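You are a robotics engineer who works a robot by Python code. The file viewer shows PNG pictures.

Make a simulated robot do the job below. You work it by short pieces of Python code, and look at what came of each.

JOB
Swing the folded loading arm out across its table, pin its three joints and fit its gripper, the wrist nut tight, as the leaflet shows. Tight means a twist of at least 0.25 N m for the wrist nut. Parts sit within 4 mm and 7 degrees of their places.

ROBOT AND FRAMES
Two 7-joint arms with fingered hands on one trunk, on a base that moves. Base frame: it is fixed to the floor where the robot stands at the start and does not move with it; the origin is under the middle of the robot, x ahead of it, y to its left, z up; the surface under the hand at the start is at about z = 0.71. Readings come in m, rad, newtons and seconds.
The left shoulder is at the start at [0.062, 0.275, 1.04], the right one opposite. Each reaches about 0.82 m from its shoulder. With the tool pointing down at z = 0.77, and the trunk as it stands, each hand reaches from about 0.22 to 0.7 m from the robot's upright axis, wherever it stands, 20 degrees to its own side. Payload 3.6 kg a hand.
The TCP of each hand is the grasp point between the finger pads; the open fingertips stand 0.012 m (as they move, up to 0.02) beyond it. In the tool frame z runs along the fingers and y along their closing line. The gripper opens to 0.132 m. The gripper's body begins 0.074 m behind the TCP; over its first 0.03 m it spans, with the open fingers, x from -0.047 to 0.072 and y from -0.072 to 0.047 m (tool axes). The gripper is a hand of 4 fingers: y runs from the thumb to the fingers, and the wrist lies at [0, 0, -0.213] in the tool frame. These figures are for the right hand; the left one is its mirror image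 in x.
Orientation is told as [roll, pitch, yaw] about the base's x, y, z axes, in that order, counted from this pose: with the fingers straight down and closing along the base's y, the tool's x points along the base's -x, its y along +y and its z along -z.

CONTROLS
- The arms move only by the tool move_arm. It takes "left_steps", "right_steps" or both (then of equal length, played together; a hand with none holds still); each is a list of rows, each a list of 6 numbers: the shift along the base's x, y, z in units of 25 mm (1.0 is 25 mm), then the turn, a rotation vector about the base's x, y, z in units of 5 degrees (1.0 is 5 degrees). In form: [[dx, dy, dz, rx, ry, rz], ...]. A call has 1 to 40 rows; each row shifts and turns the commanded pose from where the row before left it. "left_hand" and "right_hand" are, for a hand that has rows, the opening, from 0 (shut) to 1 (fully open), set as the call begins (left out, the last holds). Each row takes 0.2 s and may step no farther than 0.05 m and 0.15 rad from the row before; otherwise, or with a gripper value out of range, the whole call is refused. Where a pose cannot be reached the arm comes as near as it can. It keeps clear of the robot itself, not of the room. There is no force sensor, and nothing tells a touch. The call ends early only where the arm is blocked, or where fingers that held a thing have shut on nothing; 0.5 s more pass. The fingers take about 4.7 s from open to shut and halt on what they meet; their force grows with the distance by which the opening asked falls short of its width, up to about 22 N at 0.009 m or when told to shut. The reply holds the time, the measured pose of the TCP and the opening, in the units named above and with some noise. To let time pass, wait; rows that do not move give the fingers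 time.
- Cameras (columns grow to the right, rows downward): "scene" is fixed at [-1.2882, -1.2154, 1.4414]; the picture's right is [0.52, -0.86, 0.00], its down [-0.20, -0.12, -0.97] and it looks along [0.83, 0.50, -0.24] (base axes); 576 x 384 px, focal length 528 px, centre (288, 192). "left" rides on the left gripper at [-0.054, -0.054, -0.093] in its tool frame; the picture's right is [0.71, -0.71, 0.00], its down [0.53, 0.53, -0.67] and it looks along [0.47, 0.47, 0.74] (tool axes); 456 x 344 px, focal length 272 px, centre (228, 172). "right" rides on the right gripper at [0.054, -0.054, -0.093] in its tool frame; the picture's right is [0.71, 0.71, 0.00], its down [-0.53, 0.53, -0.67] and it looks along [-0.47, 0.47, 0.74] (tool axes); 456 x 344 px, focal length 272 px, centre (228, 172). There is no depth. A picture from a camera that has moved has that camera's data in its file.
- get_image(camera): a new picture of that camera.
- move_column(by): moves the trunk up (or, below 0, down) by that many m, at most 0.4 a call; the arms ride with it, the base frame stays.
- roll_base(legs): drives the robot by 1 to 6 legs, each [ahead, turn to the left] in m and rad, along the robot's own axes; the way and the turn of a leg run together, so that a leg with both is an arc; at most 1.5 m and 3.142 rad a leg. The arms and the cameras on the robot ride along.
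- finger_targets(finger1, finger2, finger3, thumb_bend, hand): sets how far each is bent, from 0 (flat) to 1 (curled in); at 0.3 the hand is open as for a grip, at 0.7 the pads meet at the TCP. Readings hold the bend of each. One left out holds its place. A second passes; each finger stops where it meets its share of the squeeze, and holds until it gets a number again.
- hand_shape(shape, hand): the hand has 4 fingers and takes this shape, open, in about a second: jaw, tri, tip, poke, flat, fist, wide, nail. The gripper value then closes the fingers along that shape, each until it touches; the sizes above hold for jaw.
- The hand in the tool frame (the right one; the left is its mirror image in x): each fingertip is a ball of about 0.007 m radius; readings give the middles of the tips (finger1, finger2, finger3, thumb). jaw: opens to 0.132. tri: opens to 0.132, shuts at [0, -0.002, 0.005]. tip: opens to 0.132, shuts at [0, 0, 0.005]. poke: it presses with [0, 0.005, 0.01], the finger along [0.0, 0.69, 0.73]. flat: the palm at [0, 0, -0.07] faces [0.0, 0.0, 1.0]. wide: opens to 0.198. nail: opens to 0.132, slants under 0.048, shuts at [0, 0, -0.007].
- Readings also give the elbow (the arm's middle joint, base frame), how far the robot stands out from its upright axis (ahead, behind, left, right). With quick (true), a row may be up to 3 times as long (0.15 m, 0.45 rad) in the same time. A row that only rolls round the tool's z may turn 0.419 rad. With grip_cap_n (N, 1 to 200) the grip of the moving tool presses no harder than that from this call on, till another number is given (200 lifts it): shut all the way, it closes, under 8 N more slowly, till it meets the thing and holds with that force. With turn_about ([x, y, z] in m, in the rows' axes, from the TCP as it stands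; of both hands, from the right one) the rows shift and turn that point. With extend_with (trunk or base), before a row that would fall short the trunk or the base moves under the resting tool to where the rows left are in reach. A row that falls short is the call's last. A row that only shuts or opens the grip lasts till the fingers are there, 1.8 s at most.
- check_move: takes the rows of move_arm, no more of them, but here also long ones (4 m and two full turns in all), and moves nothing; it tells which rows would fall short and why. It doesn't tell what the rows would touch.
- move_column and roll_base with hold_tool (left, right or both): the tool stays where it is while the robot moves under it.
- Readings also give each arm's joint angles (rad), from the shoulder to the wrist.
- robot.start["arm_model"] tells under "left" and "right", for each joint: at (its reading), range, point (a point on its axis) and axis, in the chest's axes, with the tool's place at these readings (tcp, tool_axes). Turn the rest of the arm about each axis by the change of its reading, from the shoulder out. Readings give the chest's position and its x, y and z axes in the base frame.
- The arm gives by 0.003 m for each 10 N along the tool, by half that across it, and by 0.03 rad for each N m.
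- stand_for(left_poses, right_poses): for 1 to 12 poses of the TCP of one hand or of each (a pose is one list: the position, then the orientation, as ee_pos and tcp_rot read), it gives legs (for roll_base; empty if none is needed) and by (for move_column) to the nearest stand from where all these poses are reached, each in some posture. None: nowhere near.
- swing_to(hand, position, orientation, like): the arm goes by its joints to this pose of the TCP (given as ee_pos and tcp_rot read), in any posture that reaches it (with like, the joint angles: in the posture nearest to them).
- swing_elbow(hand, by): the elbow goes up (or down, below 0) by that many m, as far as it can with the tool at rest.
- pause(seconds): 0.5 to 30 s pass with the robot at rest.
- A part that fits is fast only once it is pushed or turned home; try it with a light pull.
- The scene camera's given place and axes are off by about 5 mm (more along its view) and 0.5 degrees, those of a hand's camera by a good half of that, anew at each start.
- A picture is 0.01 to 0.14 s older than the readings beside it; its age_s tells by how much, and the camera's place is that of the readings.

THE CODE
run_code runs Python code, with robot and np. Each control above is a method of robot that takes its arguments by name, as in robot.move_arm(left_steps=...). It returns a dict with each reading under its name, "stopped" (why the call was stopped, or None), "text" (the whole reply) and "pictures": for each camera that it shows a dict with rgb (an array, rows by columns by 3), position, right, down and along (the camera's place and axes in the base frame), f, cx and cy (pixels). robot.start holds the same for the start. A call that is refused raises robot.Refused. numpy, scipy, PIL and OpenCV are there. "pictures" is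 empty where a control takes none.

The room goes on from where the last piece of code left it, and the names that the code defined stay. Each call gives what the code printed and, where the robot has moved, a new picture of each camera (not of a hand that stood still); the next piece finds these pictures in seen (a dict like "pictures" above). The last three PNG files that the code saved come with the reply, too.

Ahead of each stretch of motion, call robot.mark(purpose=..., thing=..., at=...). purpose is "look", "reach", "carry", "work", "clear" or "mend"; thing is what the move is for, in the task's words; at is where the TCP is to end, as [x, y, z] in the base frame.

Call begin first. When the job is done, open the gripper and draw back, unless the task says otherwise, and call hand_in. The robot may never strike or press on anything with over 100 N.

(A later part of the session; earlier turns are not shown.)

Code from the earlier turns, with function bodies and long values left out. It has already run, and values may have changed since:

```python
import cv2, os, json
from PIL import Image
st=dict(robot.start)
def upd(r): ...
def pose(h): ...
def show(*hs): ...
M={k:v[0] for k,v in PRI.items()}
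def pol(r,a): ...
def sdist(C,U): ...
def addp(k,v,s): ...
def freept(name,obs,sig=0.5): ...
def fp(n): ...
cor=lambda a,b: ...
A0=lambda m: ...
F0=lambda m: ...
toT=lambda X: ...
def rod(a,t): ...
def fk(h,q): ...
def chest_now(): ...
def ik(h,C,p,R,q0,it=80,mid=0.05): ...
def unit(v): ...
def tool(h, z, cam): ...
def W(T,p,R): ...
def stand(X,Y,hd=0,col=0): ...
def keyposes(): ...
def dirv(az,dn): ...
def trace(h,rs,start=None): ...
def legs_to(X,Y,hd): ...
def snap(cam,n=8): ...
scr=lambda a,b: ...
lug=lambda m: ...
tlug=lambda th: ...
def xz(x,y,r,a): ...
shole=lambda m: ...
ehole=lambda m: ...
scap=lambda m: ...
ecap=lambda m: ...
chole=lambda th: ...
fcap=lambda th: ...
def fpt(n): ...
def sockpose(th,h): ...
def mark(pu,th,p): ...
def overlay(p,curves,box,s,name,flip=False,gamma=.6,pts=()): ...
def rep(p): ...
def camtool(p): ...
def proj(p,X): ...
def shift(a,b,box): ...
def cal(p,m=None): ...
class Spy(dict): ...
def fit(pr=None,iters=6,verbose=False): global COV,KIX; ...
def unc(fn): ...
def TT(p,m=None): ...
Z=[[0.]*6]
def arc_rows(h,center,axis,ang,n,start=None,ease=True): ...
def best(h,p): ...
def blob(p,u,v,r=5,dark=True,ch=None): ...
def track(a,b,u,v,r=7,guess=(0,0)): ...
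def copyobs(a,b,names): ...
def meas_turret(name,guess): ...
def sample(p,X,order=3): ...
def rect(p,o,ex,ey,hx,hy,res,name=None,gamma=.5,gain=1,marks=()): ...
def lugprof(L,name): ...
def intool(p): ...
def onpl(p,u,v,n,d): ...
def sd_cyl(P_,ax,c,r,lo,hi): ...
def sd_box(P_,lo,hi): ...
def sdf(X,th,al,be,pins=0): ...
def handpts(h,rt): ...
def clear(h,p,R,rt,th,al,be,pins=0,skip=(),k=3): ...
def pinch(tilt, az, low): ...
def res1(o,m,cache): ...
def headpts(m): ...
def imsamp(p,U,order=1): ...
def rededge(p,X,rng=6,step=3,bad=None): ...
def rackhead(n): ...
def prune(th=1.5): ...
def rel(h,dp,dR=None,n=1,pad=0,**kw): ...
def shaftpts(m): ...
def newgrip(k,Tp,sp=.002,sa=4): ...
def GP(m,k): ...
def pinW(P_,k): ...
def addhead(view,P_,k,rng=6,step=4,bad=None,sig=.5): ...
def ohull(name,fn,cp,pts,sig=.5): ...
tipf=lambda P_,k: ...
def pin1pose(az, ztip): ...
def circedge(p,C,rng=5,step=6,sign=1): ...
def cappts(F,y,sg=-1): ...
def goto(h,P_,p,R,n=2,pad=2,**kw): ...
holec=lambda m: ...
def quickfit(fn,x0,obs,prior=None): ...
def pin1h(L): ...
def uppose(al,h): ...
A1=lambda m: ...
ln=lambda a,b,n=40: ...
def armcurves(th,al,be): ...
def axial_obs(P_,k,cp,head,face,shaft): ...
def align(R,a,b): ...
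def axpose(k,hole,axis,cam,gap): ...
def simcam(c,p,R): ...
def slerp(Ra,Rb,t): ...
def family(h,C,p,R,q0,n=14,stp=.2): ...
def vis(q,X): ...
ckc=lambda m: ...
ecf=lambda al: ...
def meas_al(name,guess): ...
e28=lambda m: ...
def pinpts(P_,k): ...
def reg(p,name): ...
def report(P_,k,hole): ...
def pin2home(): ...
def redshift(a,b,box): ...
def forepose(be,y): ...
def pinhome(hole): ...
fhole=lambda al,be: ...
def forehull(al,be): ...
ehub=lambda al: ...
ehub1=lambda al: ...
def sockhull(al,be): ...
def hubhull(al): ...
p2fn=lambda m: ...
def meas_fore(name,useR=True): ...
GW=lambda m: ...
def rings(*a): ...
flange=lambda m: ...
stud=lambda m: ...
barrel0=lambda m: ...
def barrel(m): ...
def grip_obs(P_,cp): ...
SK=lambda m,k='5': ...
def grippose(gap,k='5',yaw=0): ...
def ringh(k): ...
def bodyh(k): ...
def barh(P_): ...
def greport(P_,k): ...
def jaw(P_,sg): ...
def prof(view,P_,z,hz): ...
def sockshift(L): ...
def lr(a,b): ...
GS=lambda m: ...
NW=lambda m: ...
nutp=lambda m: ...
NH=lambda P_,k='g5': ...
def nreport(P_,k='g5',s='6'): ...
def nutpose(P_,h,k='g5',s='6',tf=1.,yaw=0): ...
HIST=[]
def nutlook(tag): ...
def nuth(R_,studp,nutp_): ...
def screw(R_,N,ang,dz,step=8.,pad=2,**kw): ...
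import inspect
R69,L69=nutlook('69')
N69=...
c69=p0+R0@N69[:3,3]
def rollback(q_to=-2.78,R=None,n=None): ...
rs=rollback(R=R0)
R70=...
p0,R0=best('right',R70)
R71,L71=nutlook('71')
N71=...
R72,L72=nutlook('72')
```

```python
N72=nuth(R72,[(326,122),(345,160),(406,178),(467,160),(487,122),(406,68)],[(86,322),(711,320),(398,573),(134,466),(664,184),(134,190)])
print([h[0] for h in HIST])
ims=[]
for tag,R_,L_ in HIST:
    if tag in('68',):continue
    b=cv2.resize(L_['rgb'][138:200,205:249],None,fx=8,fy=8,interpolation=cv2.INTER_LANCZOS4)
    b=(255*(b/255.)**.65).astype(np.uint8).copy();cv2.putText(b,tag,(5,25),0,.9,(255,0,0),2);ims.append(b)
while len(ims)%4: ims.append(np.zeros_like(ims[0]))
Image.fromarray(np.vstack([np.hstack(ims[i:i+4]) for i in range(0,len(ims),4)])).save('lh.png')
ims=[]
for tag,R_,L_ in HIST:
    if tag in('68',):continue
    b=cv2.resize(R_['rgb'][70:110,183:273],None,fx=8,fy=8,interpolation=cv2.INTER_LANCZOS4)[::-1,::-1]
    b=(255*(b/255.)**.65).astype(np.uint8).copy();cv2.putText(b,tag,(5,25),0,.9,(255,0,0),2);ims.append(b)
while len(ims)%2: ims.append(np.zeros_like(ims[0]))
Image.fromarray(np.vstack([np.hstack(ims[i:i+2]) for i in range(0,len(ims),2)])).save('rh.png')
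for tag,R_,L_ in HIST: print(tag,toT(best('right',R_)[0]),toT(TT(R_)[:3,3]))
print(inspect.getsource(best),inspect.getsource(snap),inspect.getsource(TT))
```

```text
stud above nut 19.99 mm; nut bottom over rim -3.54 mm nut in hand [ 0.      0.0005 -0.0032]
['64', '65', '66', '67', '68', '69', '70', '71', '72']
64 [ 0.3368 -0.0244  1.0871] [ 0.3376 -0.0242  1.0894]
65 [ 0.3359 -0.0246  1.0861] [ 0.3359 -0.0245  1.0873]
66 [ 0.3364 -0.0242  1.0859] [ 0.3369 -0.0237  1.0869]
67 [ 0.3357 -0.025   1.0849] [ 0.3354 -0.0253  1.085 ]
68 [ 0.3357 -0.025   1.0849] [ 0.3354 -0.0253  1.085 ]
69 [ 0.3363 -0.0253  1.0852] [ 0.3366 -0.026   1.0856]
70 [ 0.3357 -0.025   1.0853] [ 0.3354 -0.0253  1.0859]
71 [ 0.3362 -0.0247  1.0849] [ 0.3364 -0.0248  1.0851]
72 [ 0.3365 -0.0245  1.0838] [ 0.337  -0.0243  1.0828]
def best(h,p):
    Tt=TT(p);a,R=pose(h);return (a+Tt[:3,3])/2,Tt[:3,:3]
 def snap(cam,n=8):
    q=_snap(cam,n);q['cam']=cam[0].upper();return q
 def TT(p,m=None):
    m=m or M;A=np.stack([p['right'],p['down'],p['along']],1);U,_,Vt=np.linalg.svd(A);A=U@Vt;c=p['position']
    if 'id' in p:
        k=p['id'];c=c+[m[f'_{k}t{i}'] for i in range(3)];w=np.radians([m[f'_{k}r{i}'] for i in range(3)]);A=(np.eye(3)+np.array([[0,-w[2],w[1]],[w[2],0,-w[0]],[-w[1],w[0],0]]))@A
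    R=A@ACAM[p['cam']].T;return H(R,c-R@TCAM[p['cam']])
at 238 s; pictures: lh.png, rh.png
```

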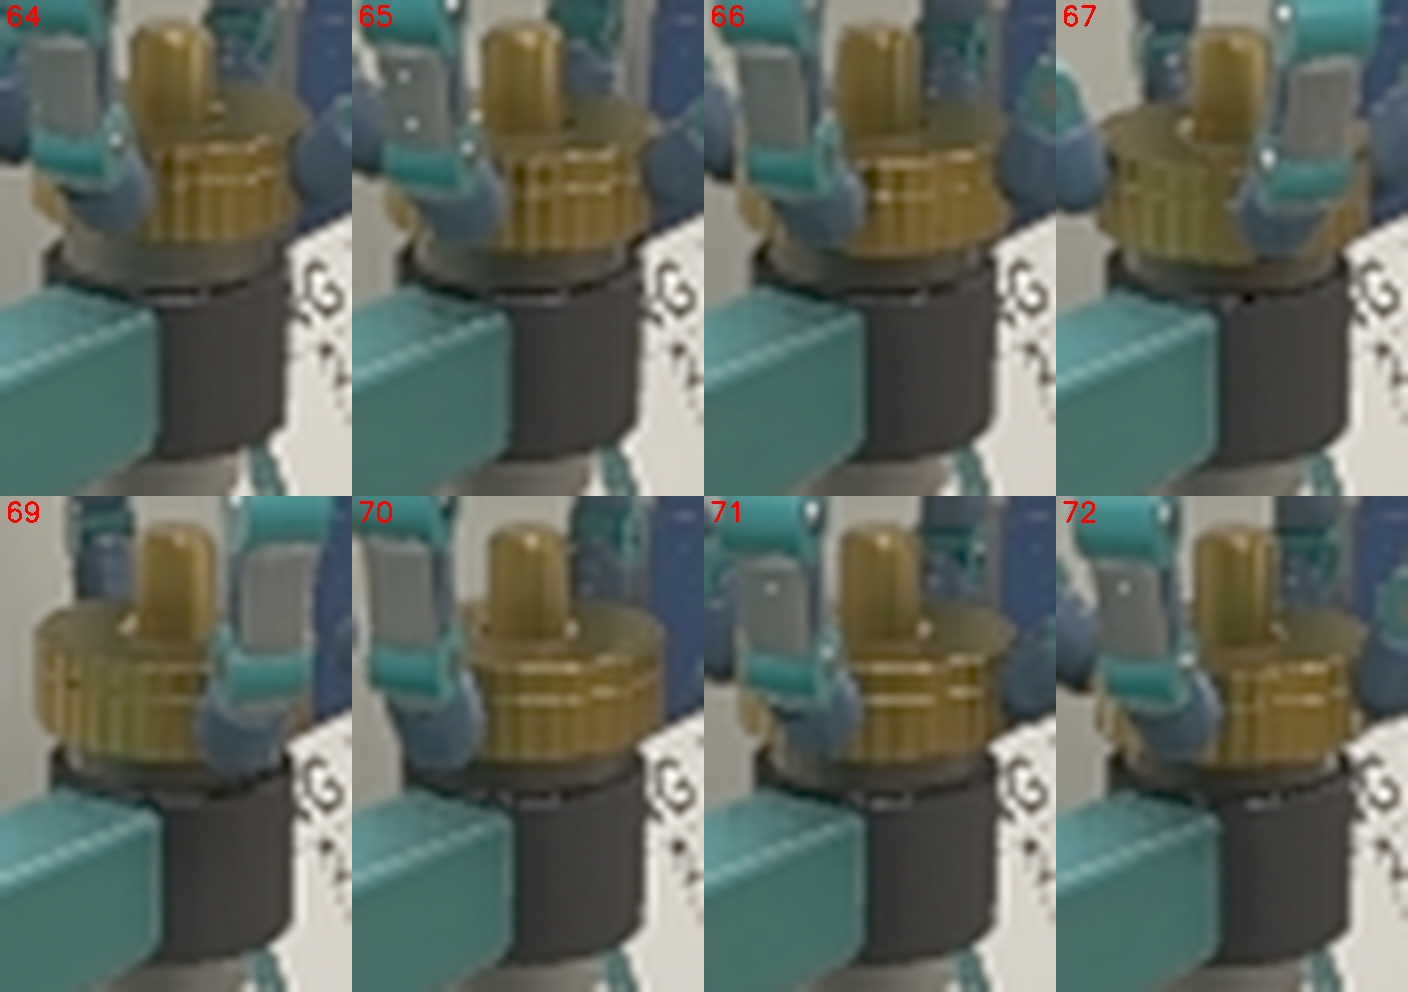

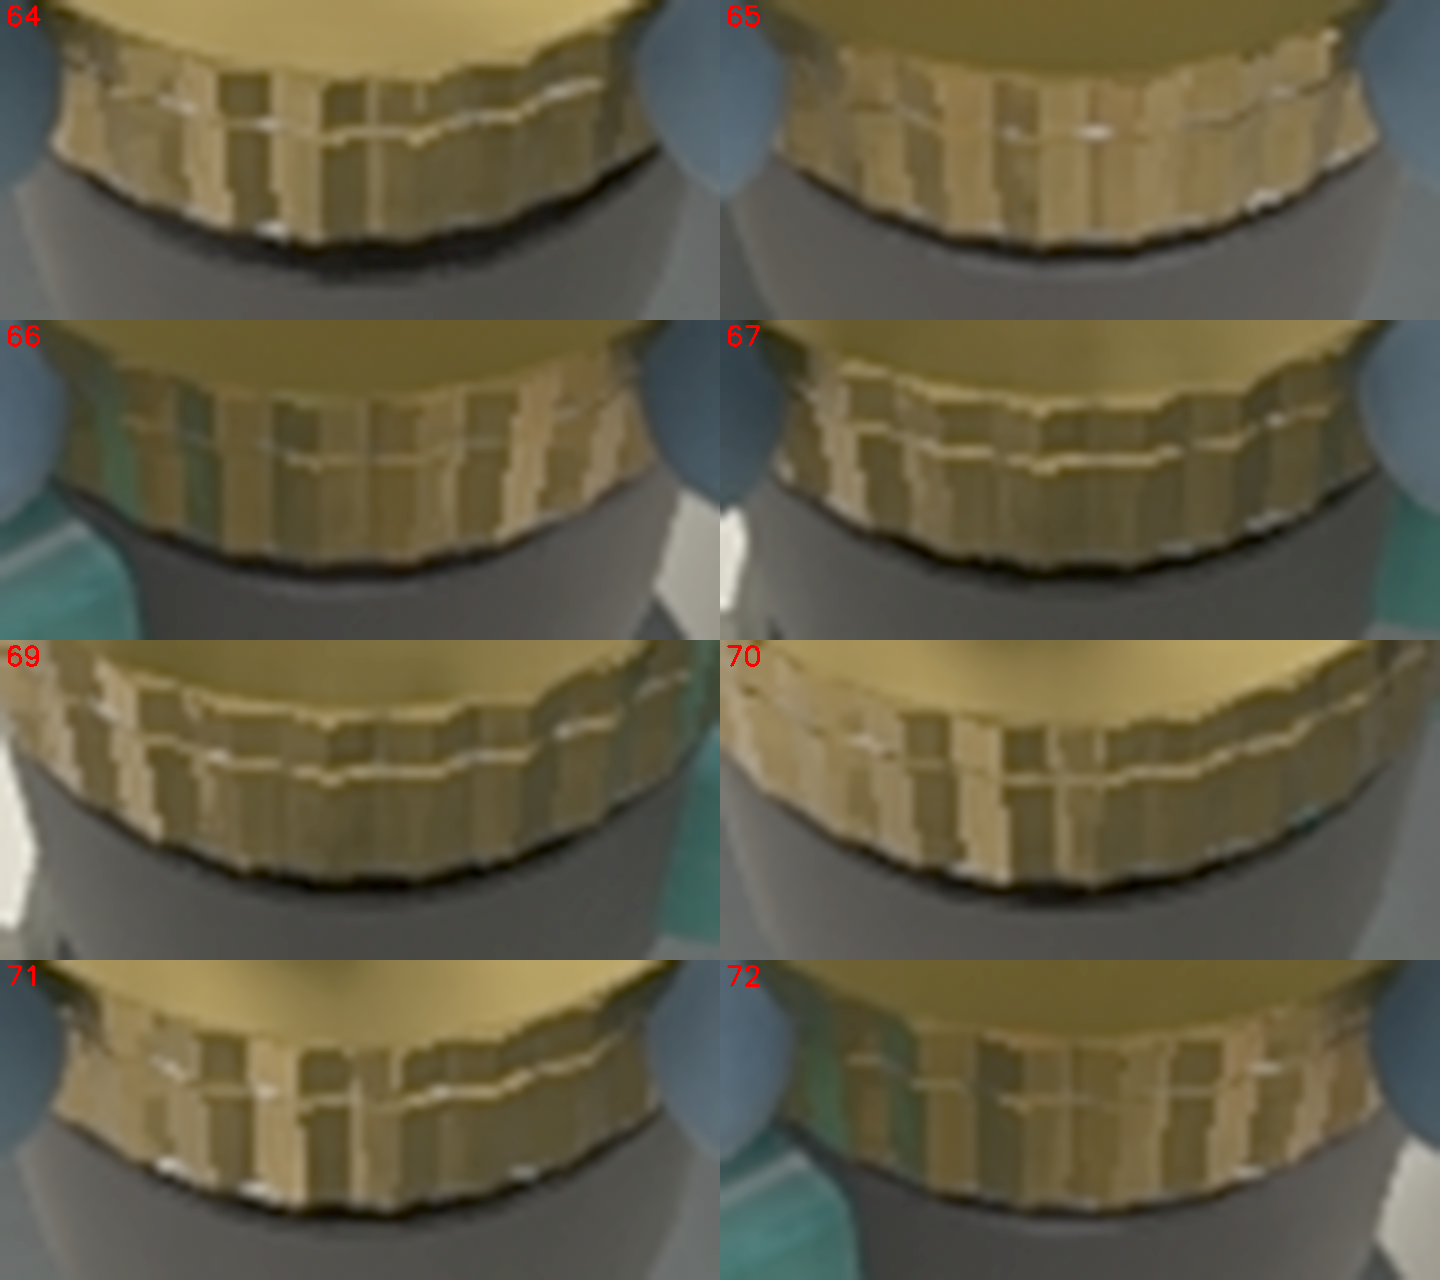

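```python
p0,R0=best('right',R72)
mark('work','wrist nut',p0+[0,0,.001])
r=screw(R72,N72,143,-0.0010,step=8.4)
R73,L73=nutlook('73')
```

```text
t 242.2 stopped None
right [0.6195, -0.092, 1.0855] [ -1.1  -0.7 123.1] w 0.0479 bend [0.56, 0.56, 0.56, 0.55] q [1.473, 1.037, -1.351, 1.372, 1.726, -1.51, 2.847] elb [0.332, -0.1506, 1.3099]
73 tcp [ 0.3356 -0.025   1.0851] yaw 122.9 socket px [0.1769 0.5127] far [ 0.1583 -0.0909] nut in hand [-1.6663 -2.2384] [[0.0293, 0.0, 0.005], [-0.0003, 0.03, 0.0046], [-0.0294, 0.0, 0.0056], [-0.0002, -0.0302, 0.0047]]
at 242 s; pictures: scene, right, n73.png
```

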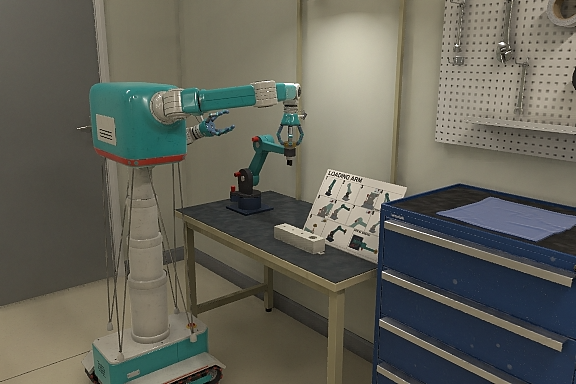

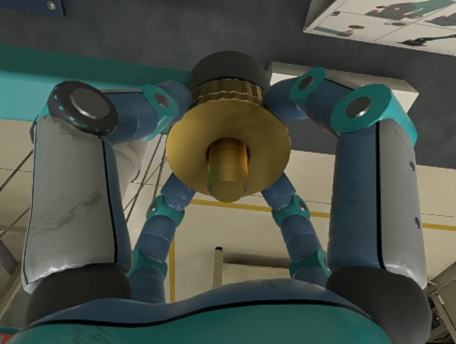

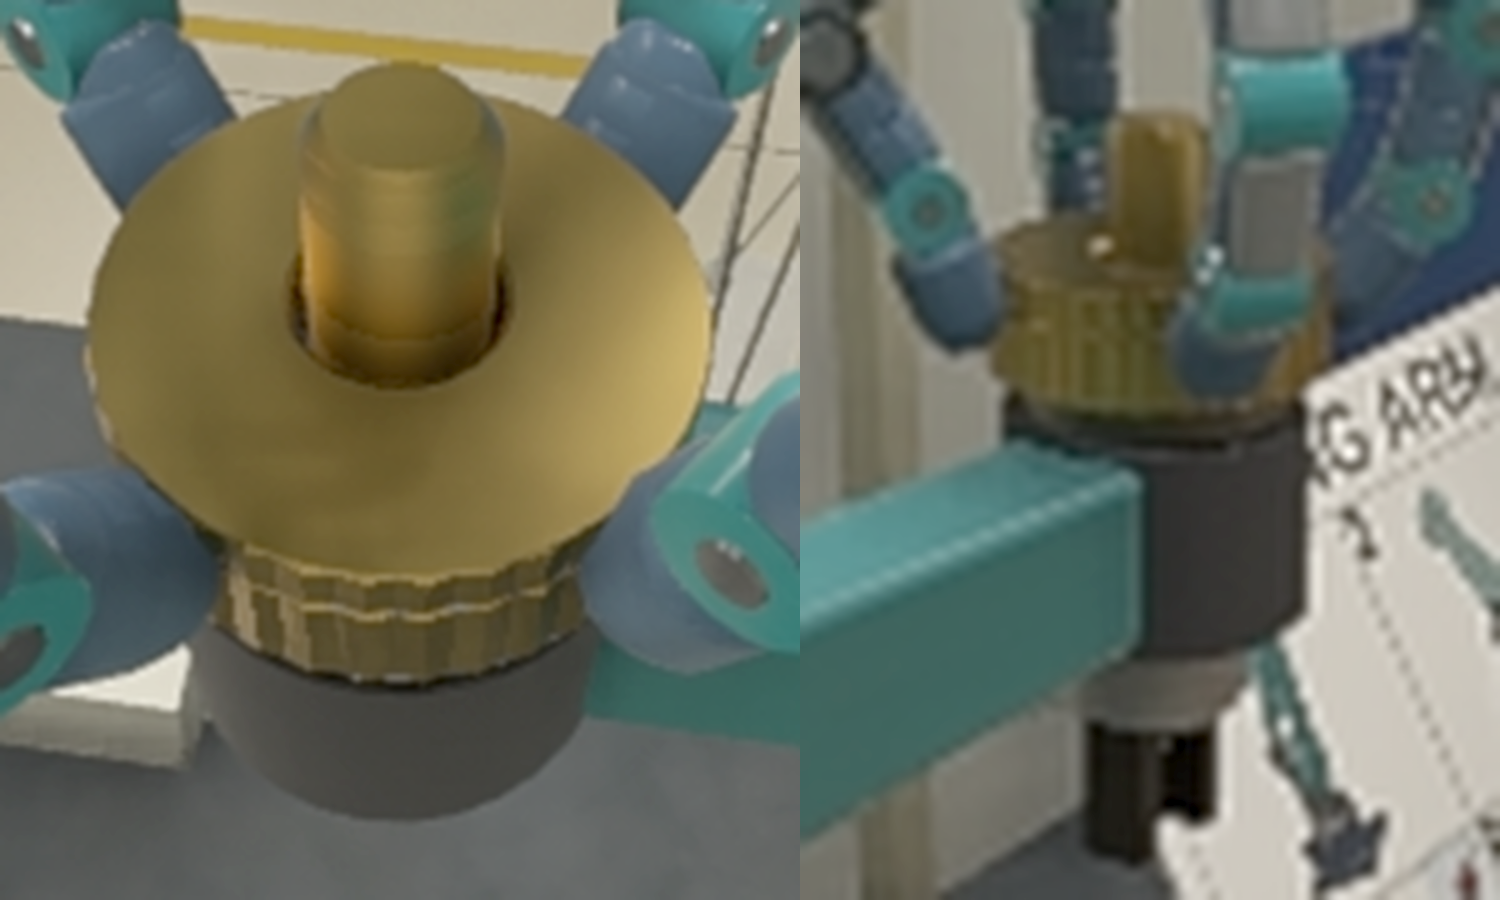

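```python
N73=nuth(R73,[(320,113),(340,152),(402,170),(464,152),(484,113)],[(87,324),(712,322),(398,574),(135,468),(664,186),(136,192)])
def rewind(tag,cap=14,q_to=-2.80):
    p,R=pose('right');mark('work','wrist nut',p)
    upd(robot.move_arm(right_steps=Z,right_hand=0.53));show('right')
    assert st['right_gripper_width']>0.064
    Ra=snap('right',6);La=snap('left',10);HIST.append((tag+'a',Ra,La));p0,R0=best('right',Ra)
    upd(robot.move_arm(right_steps=rollback(q_to,R=R0)));show('right')
    Rb=snap('right',6);p1,R1=best('right',Rb);print('drift',(p1-p0)*1e3)
    assert np.linalg.norm(p1-p0)<0.003 and st['stopped'] is None
    upd(robot.move_arm(right_steps=Z,right_hand=0.0,grip_cap_n=cap));show('right')
    return nutlook(tag)
R74,L74=rewind('74')
```

```text
stud above nut 21.26 mm; nut bottom over rim -4.81 mm nut in hand [ 0.      0.0005 -0.003 ]
t 244.1 stopped None
right [0.621, -0.0921, 1.0886] [ -1.1  -0.7 123.1] w 0.0695 bend [0.49, 0.49, 0.49, 0.49] q [1.477, 1.033, -1.349, 1.367, 1.728, -1.515, 2.847] elb [0.3333, -0.1461, 1.3109]
t 247.3 stopped None
right [0.6204, -0.0938, 1.0889] [-0.3 -1.  86.2] w 0.0695 bend [0.49, 0.49, 0.49, 0.49] q [1.382, 1.009, -1.185, 1.367, 1.627, -1.6, -2.786] elb [0.3376, -0.1511, 1.2906]
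drift [ 0.0464 -0.4859  0.9969]
t 248.9 stopped None
right [0.6203, -0.0919, 1.0888] [-0.5 -1.  86. ] w 0.0476 bend [0.56, 0.56, 0.56, 0.56] q [1.381, 1.009, -1.185, 1.368, 1.627, -1.599, -2.782] elb [0.3376, -0.1511, 1.2906]
74 tcp [ 0.3356 -0.0242  1.0875] yaw 86.1 socket px [0.0806 0.6518] far [-0.0064  0.0966] nut in hand [-0.8927 -2.7796] [[0.0301, -0.0001, 0.0047], [0.0002, 0.03, 0.0049], [-0.0303, 0.0002, 0.0053], [0.0, -0.0296, 0.0048]]
at 249 s; pictures: scene, right, n74.png
```

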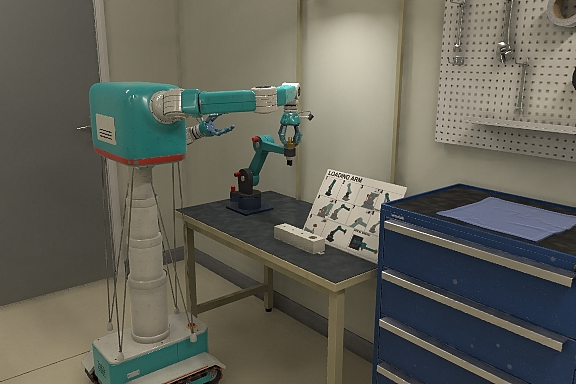

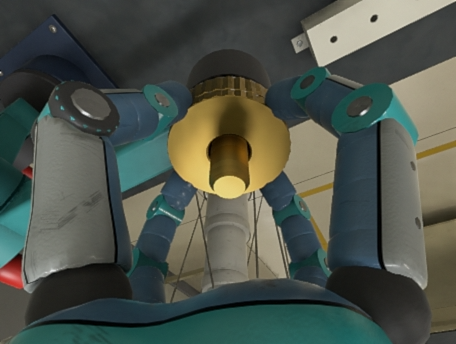

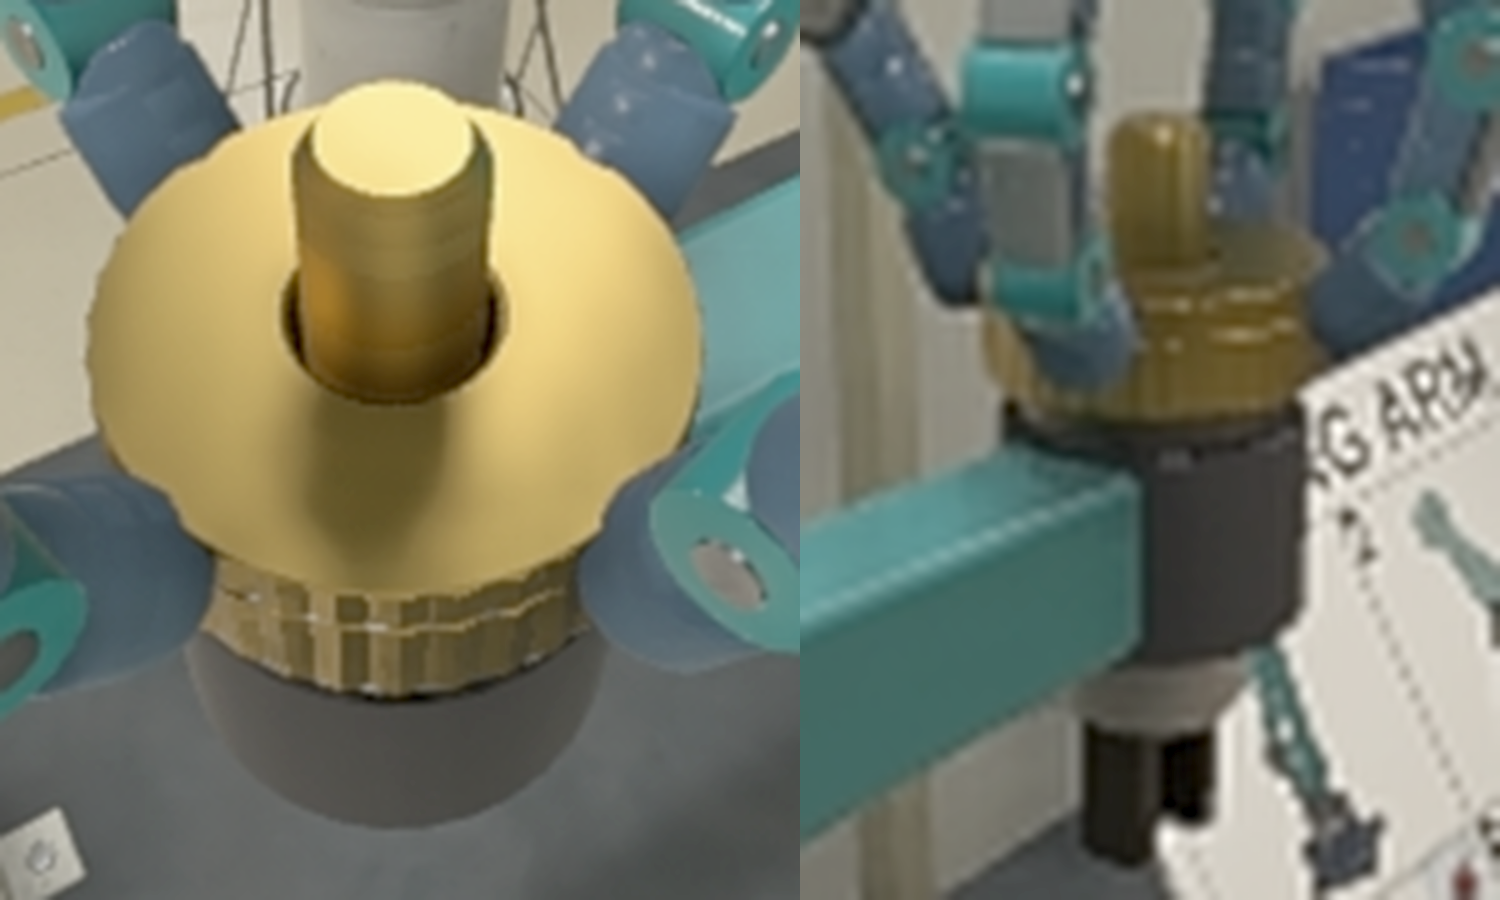

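```python
N74=nuth(R74,[(314,137),(334,176),(394,195),(454,176),(474,137)],[(89,342),(703,340),(396,590),(138,484),(656,204),(138,208)])
p0,R0=best('right',R74)
mark('work','wrist nut',p0-[0,0,.0005])
r=screw(R74,N74,180,0.0002,step=8.4)
R75,L75=nutlook('75')
def knurl(tags,name='rh.png'):
    ims=[]
    for tag,R_,L_ in HIST:
        if tag not in tags:continue
        b=cv2.resize(R_['rgb'][68:108,183:273],None,fx=10,fy=10,interpolation=cv2.INTER_LANCZOS4)[::-1,::-1]
        b=(255*(b/255.)**.65).astype(np.uint8).copy();cv2.putText(b,tag,(5,25),0,.9,(255,0,0),2);ims.append(b)
    Image.fromarray(np.vstack(ims)).save(name)
knurl(['74','75'])
```

```text
stud above nut 21.26 mm; nut bottom over rim -4.82 mm nut in hand [ 0.0001  0.0009 -0.0003]
t 254.3 stopped None
right [0.6189, -0.0929, 1.0875] [ -0.2   0.1 -93.3] w 0.0476 bend [0.56, 0.56, 0.56, 0.56] q [1.414, 1.014, -1.243, 1.372, 1.649, -1.583, 0.356] elb [0.3344, -0.1493, 1.2971]
75 tcp [ 0.3369 -0.0248  1.0865] yaw -93.5 socket px [0.3515 1.0757] far [ 0.0851 -0.0019] nut in hand [ 7.4257 18.8336] [[0.0301, -0.0001, 0.0047], [0.0002, 0.03, 0.0049], [-0.0303, 0.0002, 0.0053], [0.0, -0.0296, 0.0048]]
at 254 s; pictures: scene, right, n75.png, rh.png
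```

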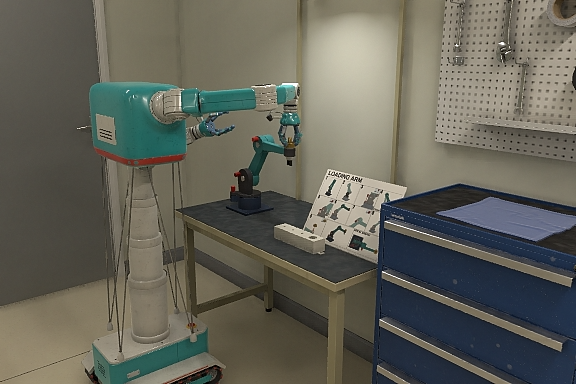

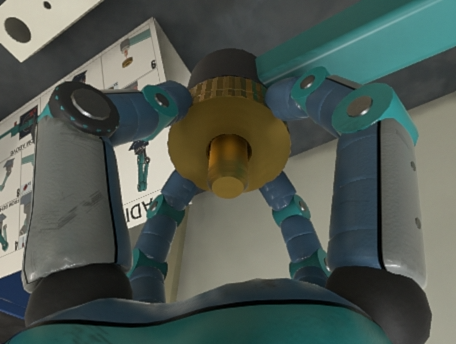

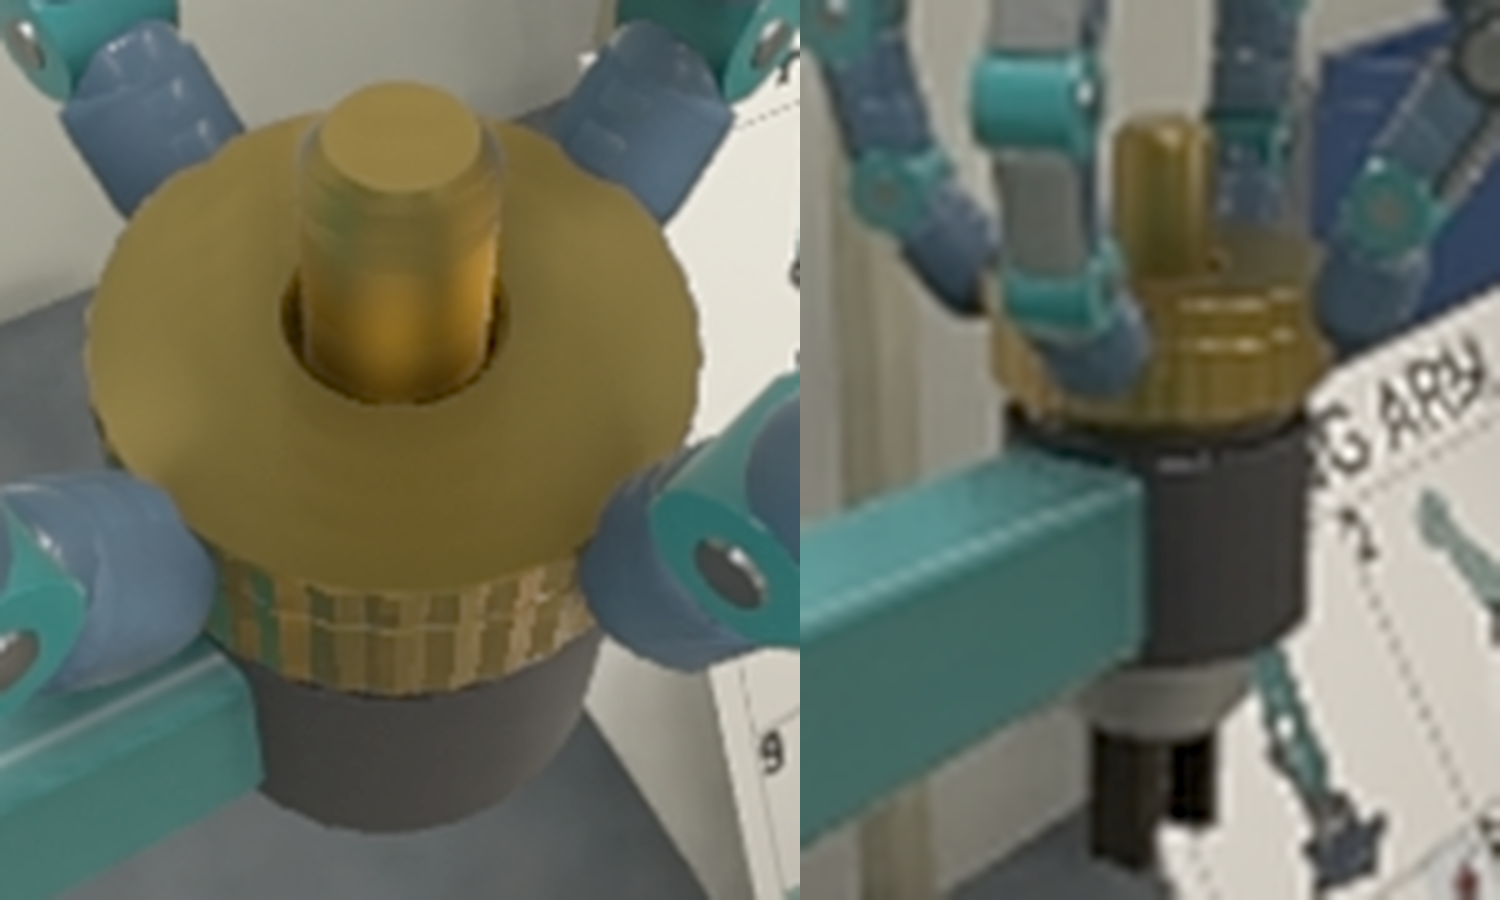

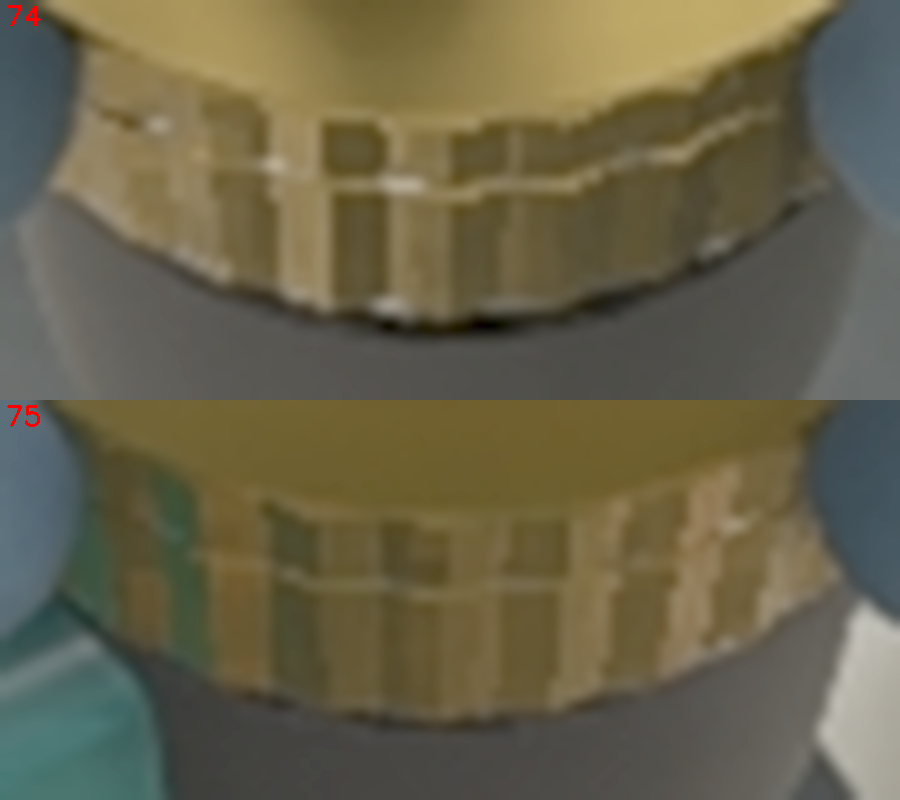

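```python
N75=nuth(R75,[(321,136),(341,174),(400,192),(460,174),(480,136),(400,82)],[(87,342),(703,342),(396,590),(136,484),(656,206),(136,208)])
p0,R0=best('right',R75)
mark('work','wrist nut',p0-[0,0,.0004])
r=screw(R75,N75,143,0.0004,step=8.4)
R76,L76=nutlook('76');knurl(['74','75','76'])
```

```text
stud above nut 21.18 mm; nut bottom over rim -4.74 mm nut in hand [ 0.0003  0.0007 -0.0005]
t 258.4 stopped None
right [0.6196, -0.0922, 1.0871] [ -0.9  -0.9 123.4] w 0.0472 bend [0.56, 0.56, 0.56, 0.56] q [1.466, 1.033, -1.335, 1.37, 1.717, -1.525, 2.841] elb [0.3342, -0.1496, 1.3079]
76 tcp [ 0.336  -0.025   1.0865] yaw 123.5 socket px [0.3553 0.8325] far [-0.0143  0.0106] nut in hand [-2.265  2.338] [[0.0301, -0.0001, 0.0047], [0.0002, 0.03, 0.0049], [-0.0303, 0.0002, 0.0053], [0.0, -0.0296, 0.0048]]
at 258 s; pictures: scene, right, n76.png, rh.png
```

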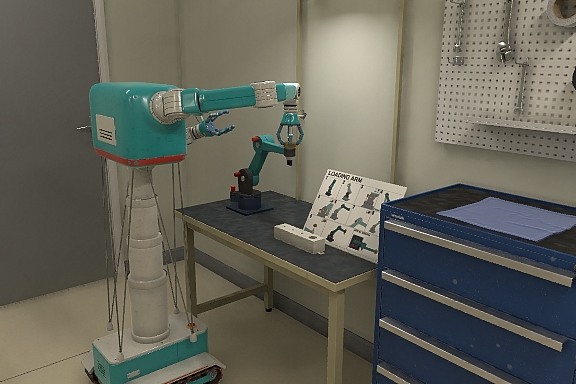

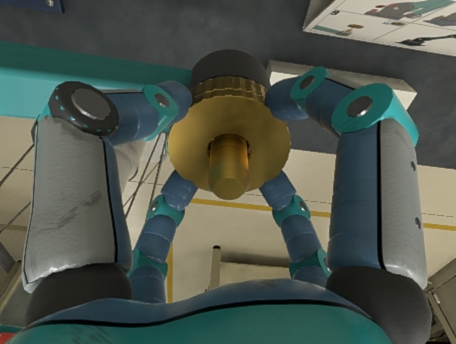

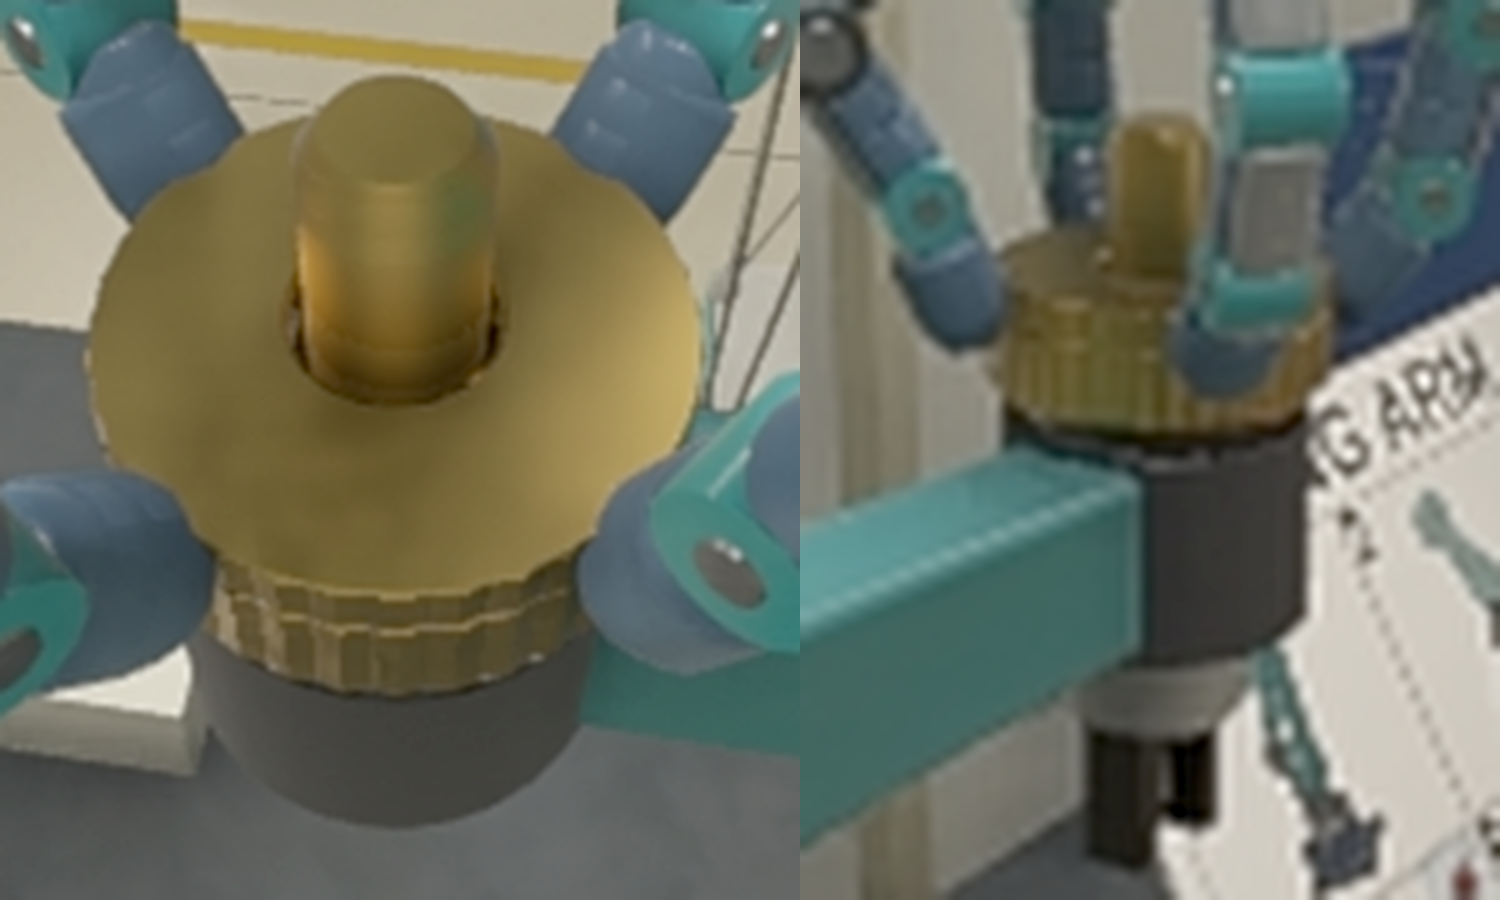

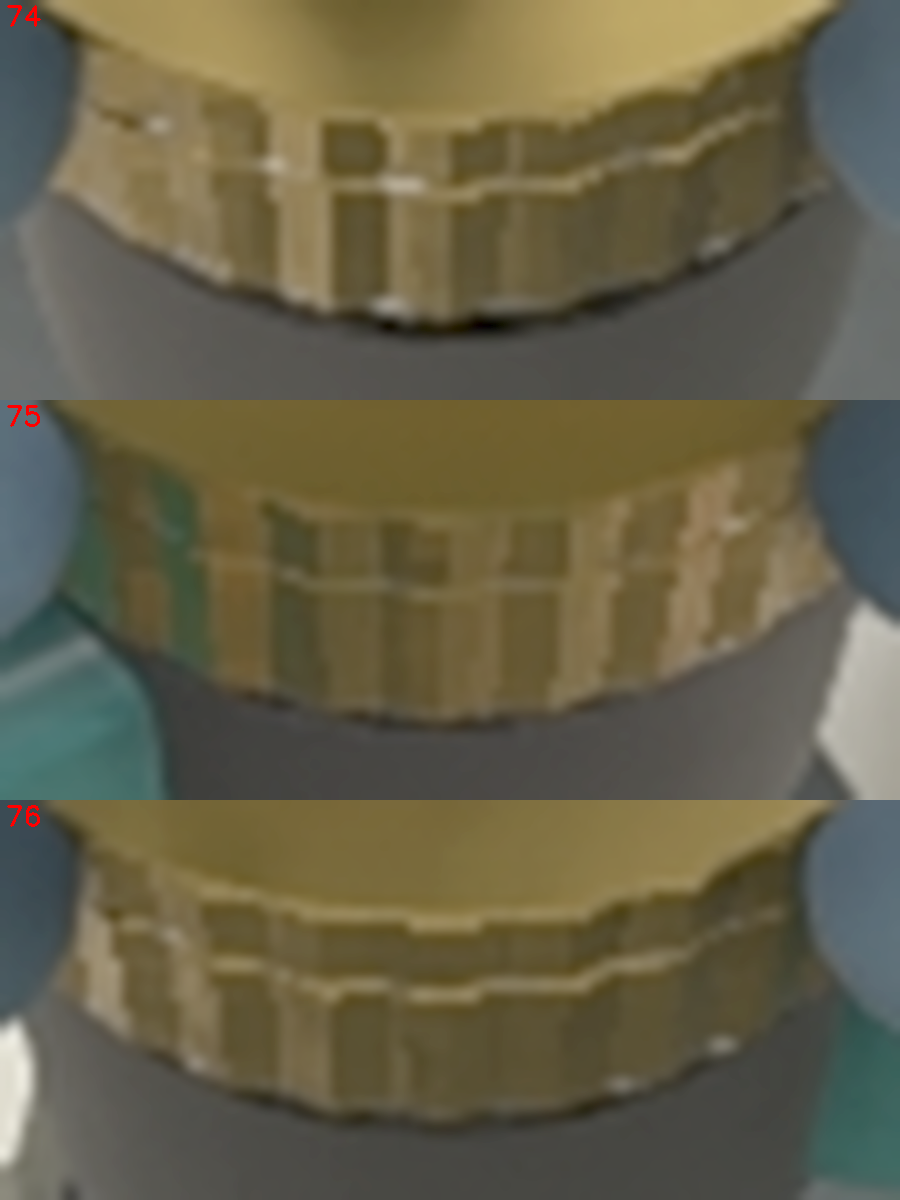

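```python
N76=nuth(R76,[(315,126),(335,165),(395,183),(456,165),(476,126)],[(89,344),(702,342),(396,591),(138,486),(655,207),(139,210)])
def rewind(tag,cap=14,q_to=-2.80,d=(0,0,0)):
    p,R=pose('right');mark('work','wrist nut',p+np.array(d))
    upd(robot.move_arm(right_steps=Z,right_hand=0.53));show('right')
    assert st['right_gripper_width']>0.064
    Ra=snap('right',6);La=snap('left',10);HIST.append((tag+'a',Ra,La));p0,R0=best('right',Ra)
    last=[[float(x) for x in np.r_[np.array(d)/.025,np.degrees(R0[:,2]*-0.14)/5]]]
    upd(robot.move_arm(right_steps=rollback(q_to+0.14,R=R0)+last));show('right')
    Rb=snap('right',6);p1,R1=best('right',Rb);print('drift',(p1-p0-d)*1e3)
    assert np.linalg.norm(p1-p0-d)<0.003 and st['stopped'] is None
    upd(robot.move_arm(right_steps=Z,right_hand=0.0,grip_cap_n=cap));show('right')
    return nutlook(tag)
R77,L77=rewind('77',d=(0,0,-0.003))
```

```text
stud above nut 22.75 mm; nut bottom over rim -6.30 mm nut in hand [0.0001 0.0009 0.0001]
t 260.4 stopped None
right [0.6196, -0.0924, 1.0896] [ -0.9  -0.9 123.4] w 0.0691 bend [0.49, 0.49, 0.49, 0.49] q [1.468, 1.033, -1.333, 1.37, 1.717, -1.527, 2.84] elb [0.3317, -0.1474, 1.3077]
t 263.9 stopped None
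right [0.6196, -0.0919, 1.0854] [ 0.1 -1.1 86.6] w 0.0691 bend [0.49, 0.49, 0.49, 0.49] q [1.368, 1.0, -1.169, 1.361, 1.62, -1.613, -2.793] elb [0.335, -0.1509, 1.2864]
drift [ 0.34   -0.011  -0.9538]
t 266.1 stopped None
right [0.618, -0.0913, 1.0844] [ 0.1 -1.1 86.6] w 0.0495 bend [0.55, 0.56, 0.56, 0.55] q [1.367, 1.0, -1.171, 1.363, 1.618, -1.611, -2.789] elb [0.3373, -0.1485, 1.2835]
77 tcp [ 0.3349 -0.0264  1.0836] yaw 86.5 socket px [0.3389 1.0979] far [-0.0042  0.0581] nut in hand [ 0.093 -0.668] [[0.0314, 0.0006, 0.005], [-0.0002, 0.0309, 0.0047], [-0.0292, 0.0002, 0.0054], [0.0003, -0.0298, 0.0046]]
at 266 s; pictures: scene, right, n77.png
```

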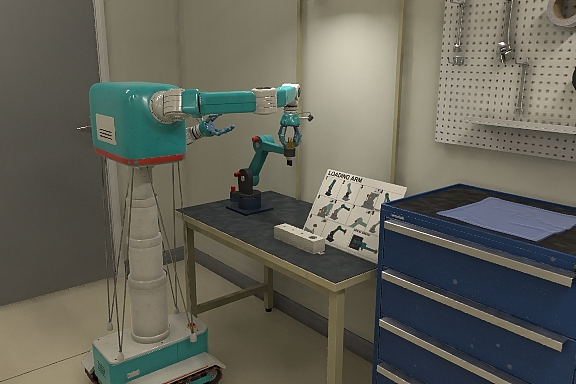

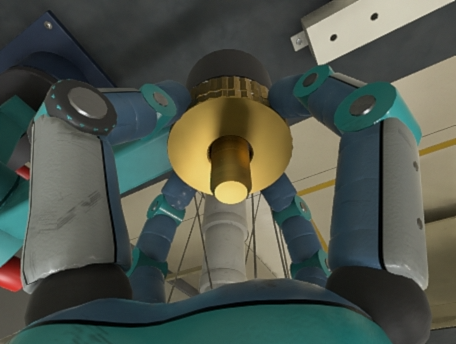

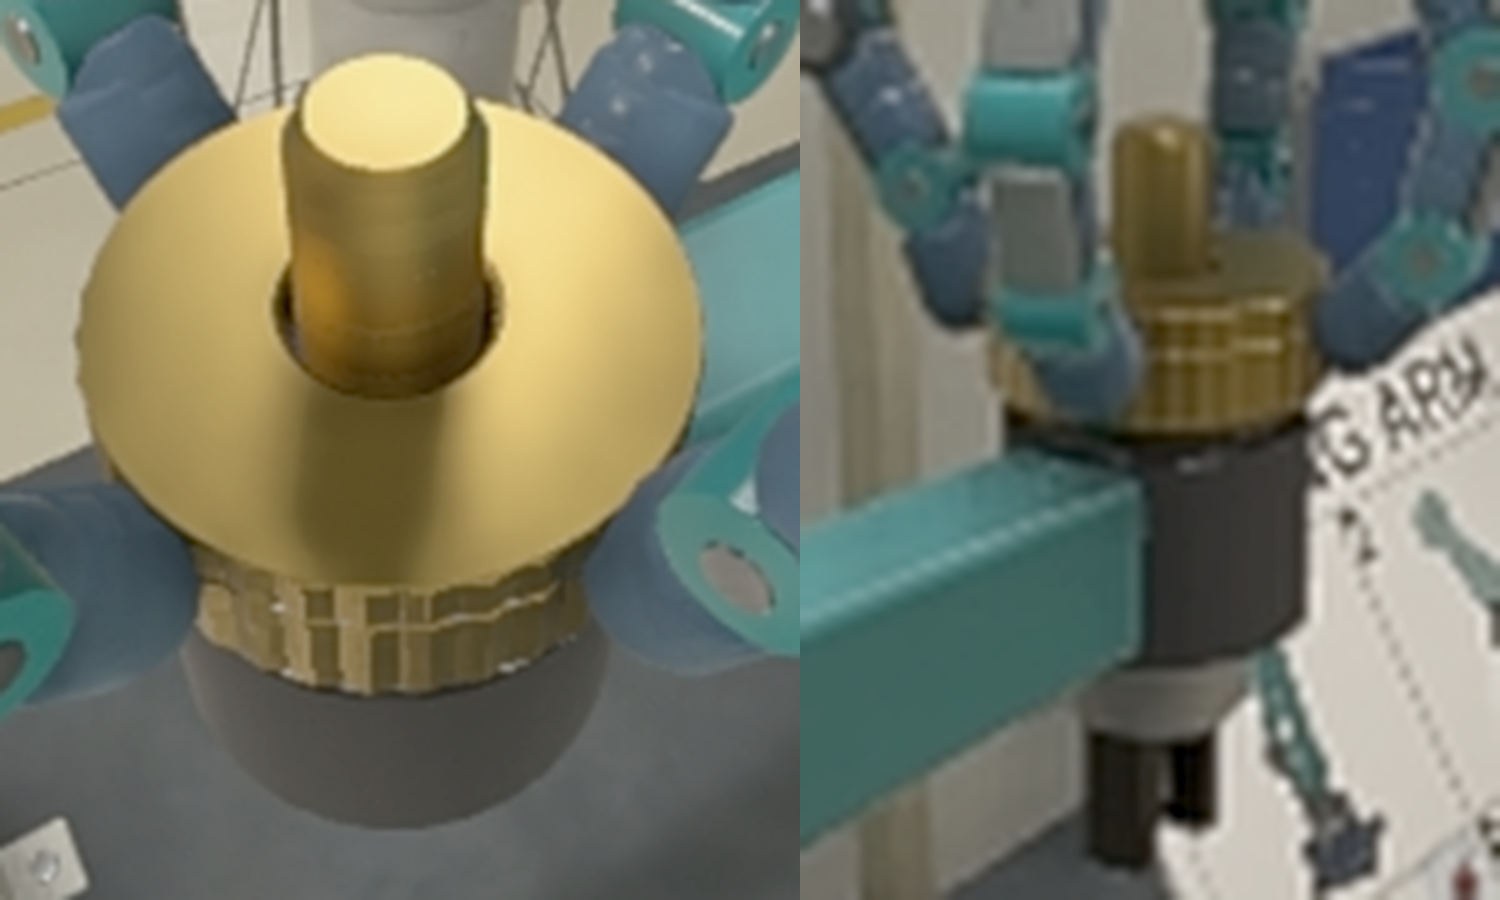

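```python
N77=nuth(R77,[(302,111),(323,151),(385,169),(448,151),(469,111),(385,54)],[(78,334),(706,332),(392,585),(128,478),(657,195),(129,198)])
p0,R0=best('right',R77)
mark('work','wrist nut',p0)
r=screw(R77,N77,110,-0.0005,step=8.4)
R78,L78=nutlook('78');knurl(['77','78'])
```

```text
stud above nut 22.47 mm; nut bottom over rim -6.02 mm nut in hand [ 0.001   0.0005 -0.0027]
t 270.5 stopped None
right [0.6198, -0.0941, 1.0833] [  0.8  -0.3 -23.5] w 0.049 bend [0.55, 0.56, 0.56, 0.55] q [1.401, 1.019, -1.227, 1.379, 1.642, -1.573, -0.864] elb [0.3326, -0.1509, 1.2926]
78 tcp [ 0.3367 -0.0239  1.0828] yaw -23.5 socket px [0.3189 1.0908] far [ 0.0605 -0.0434] nut in hand [ 1.3035 -6.3092] [[0.0307, 0.0003, 0.0047], [-0.0002, 0.0309, 0.0047], [-0.0298, 0.0, 0.0045], [0.0003, -0.0298, 0.0046]]
at 271 s; pictures: scene, right, n78.png, rh.png
```

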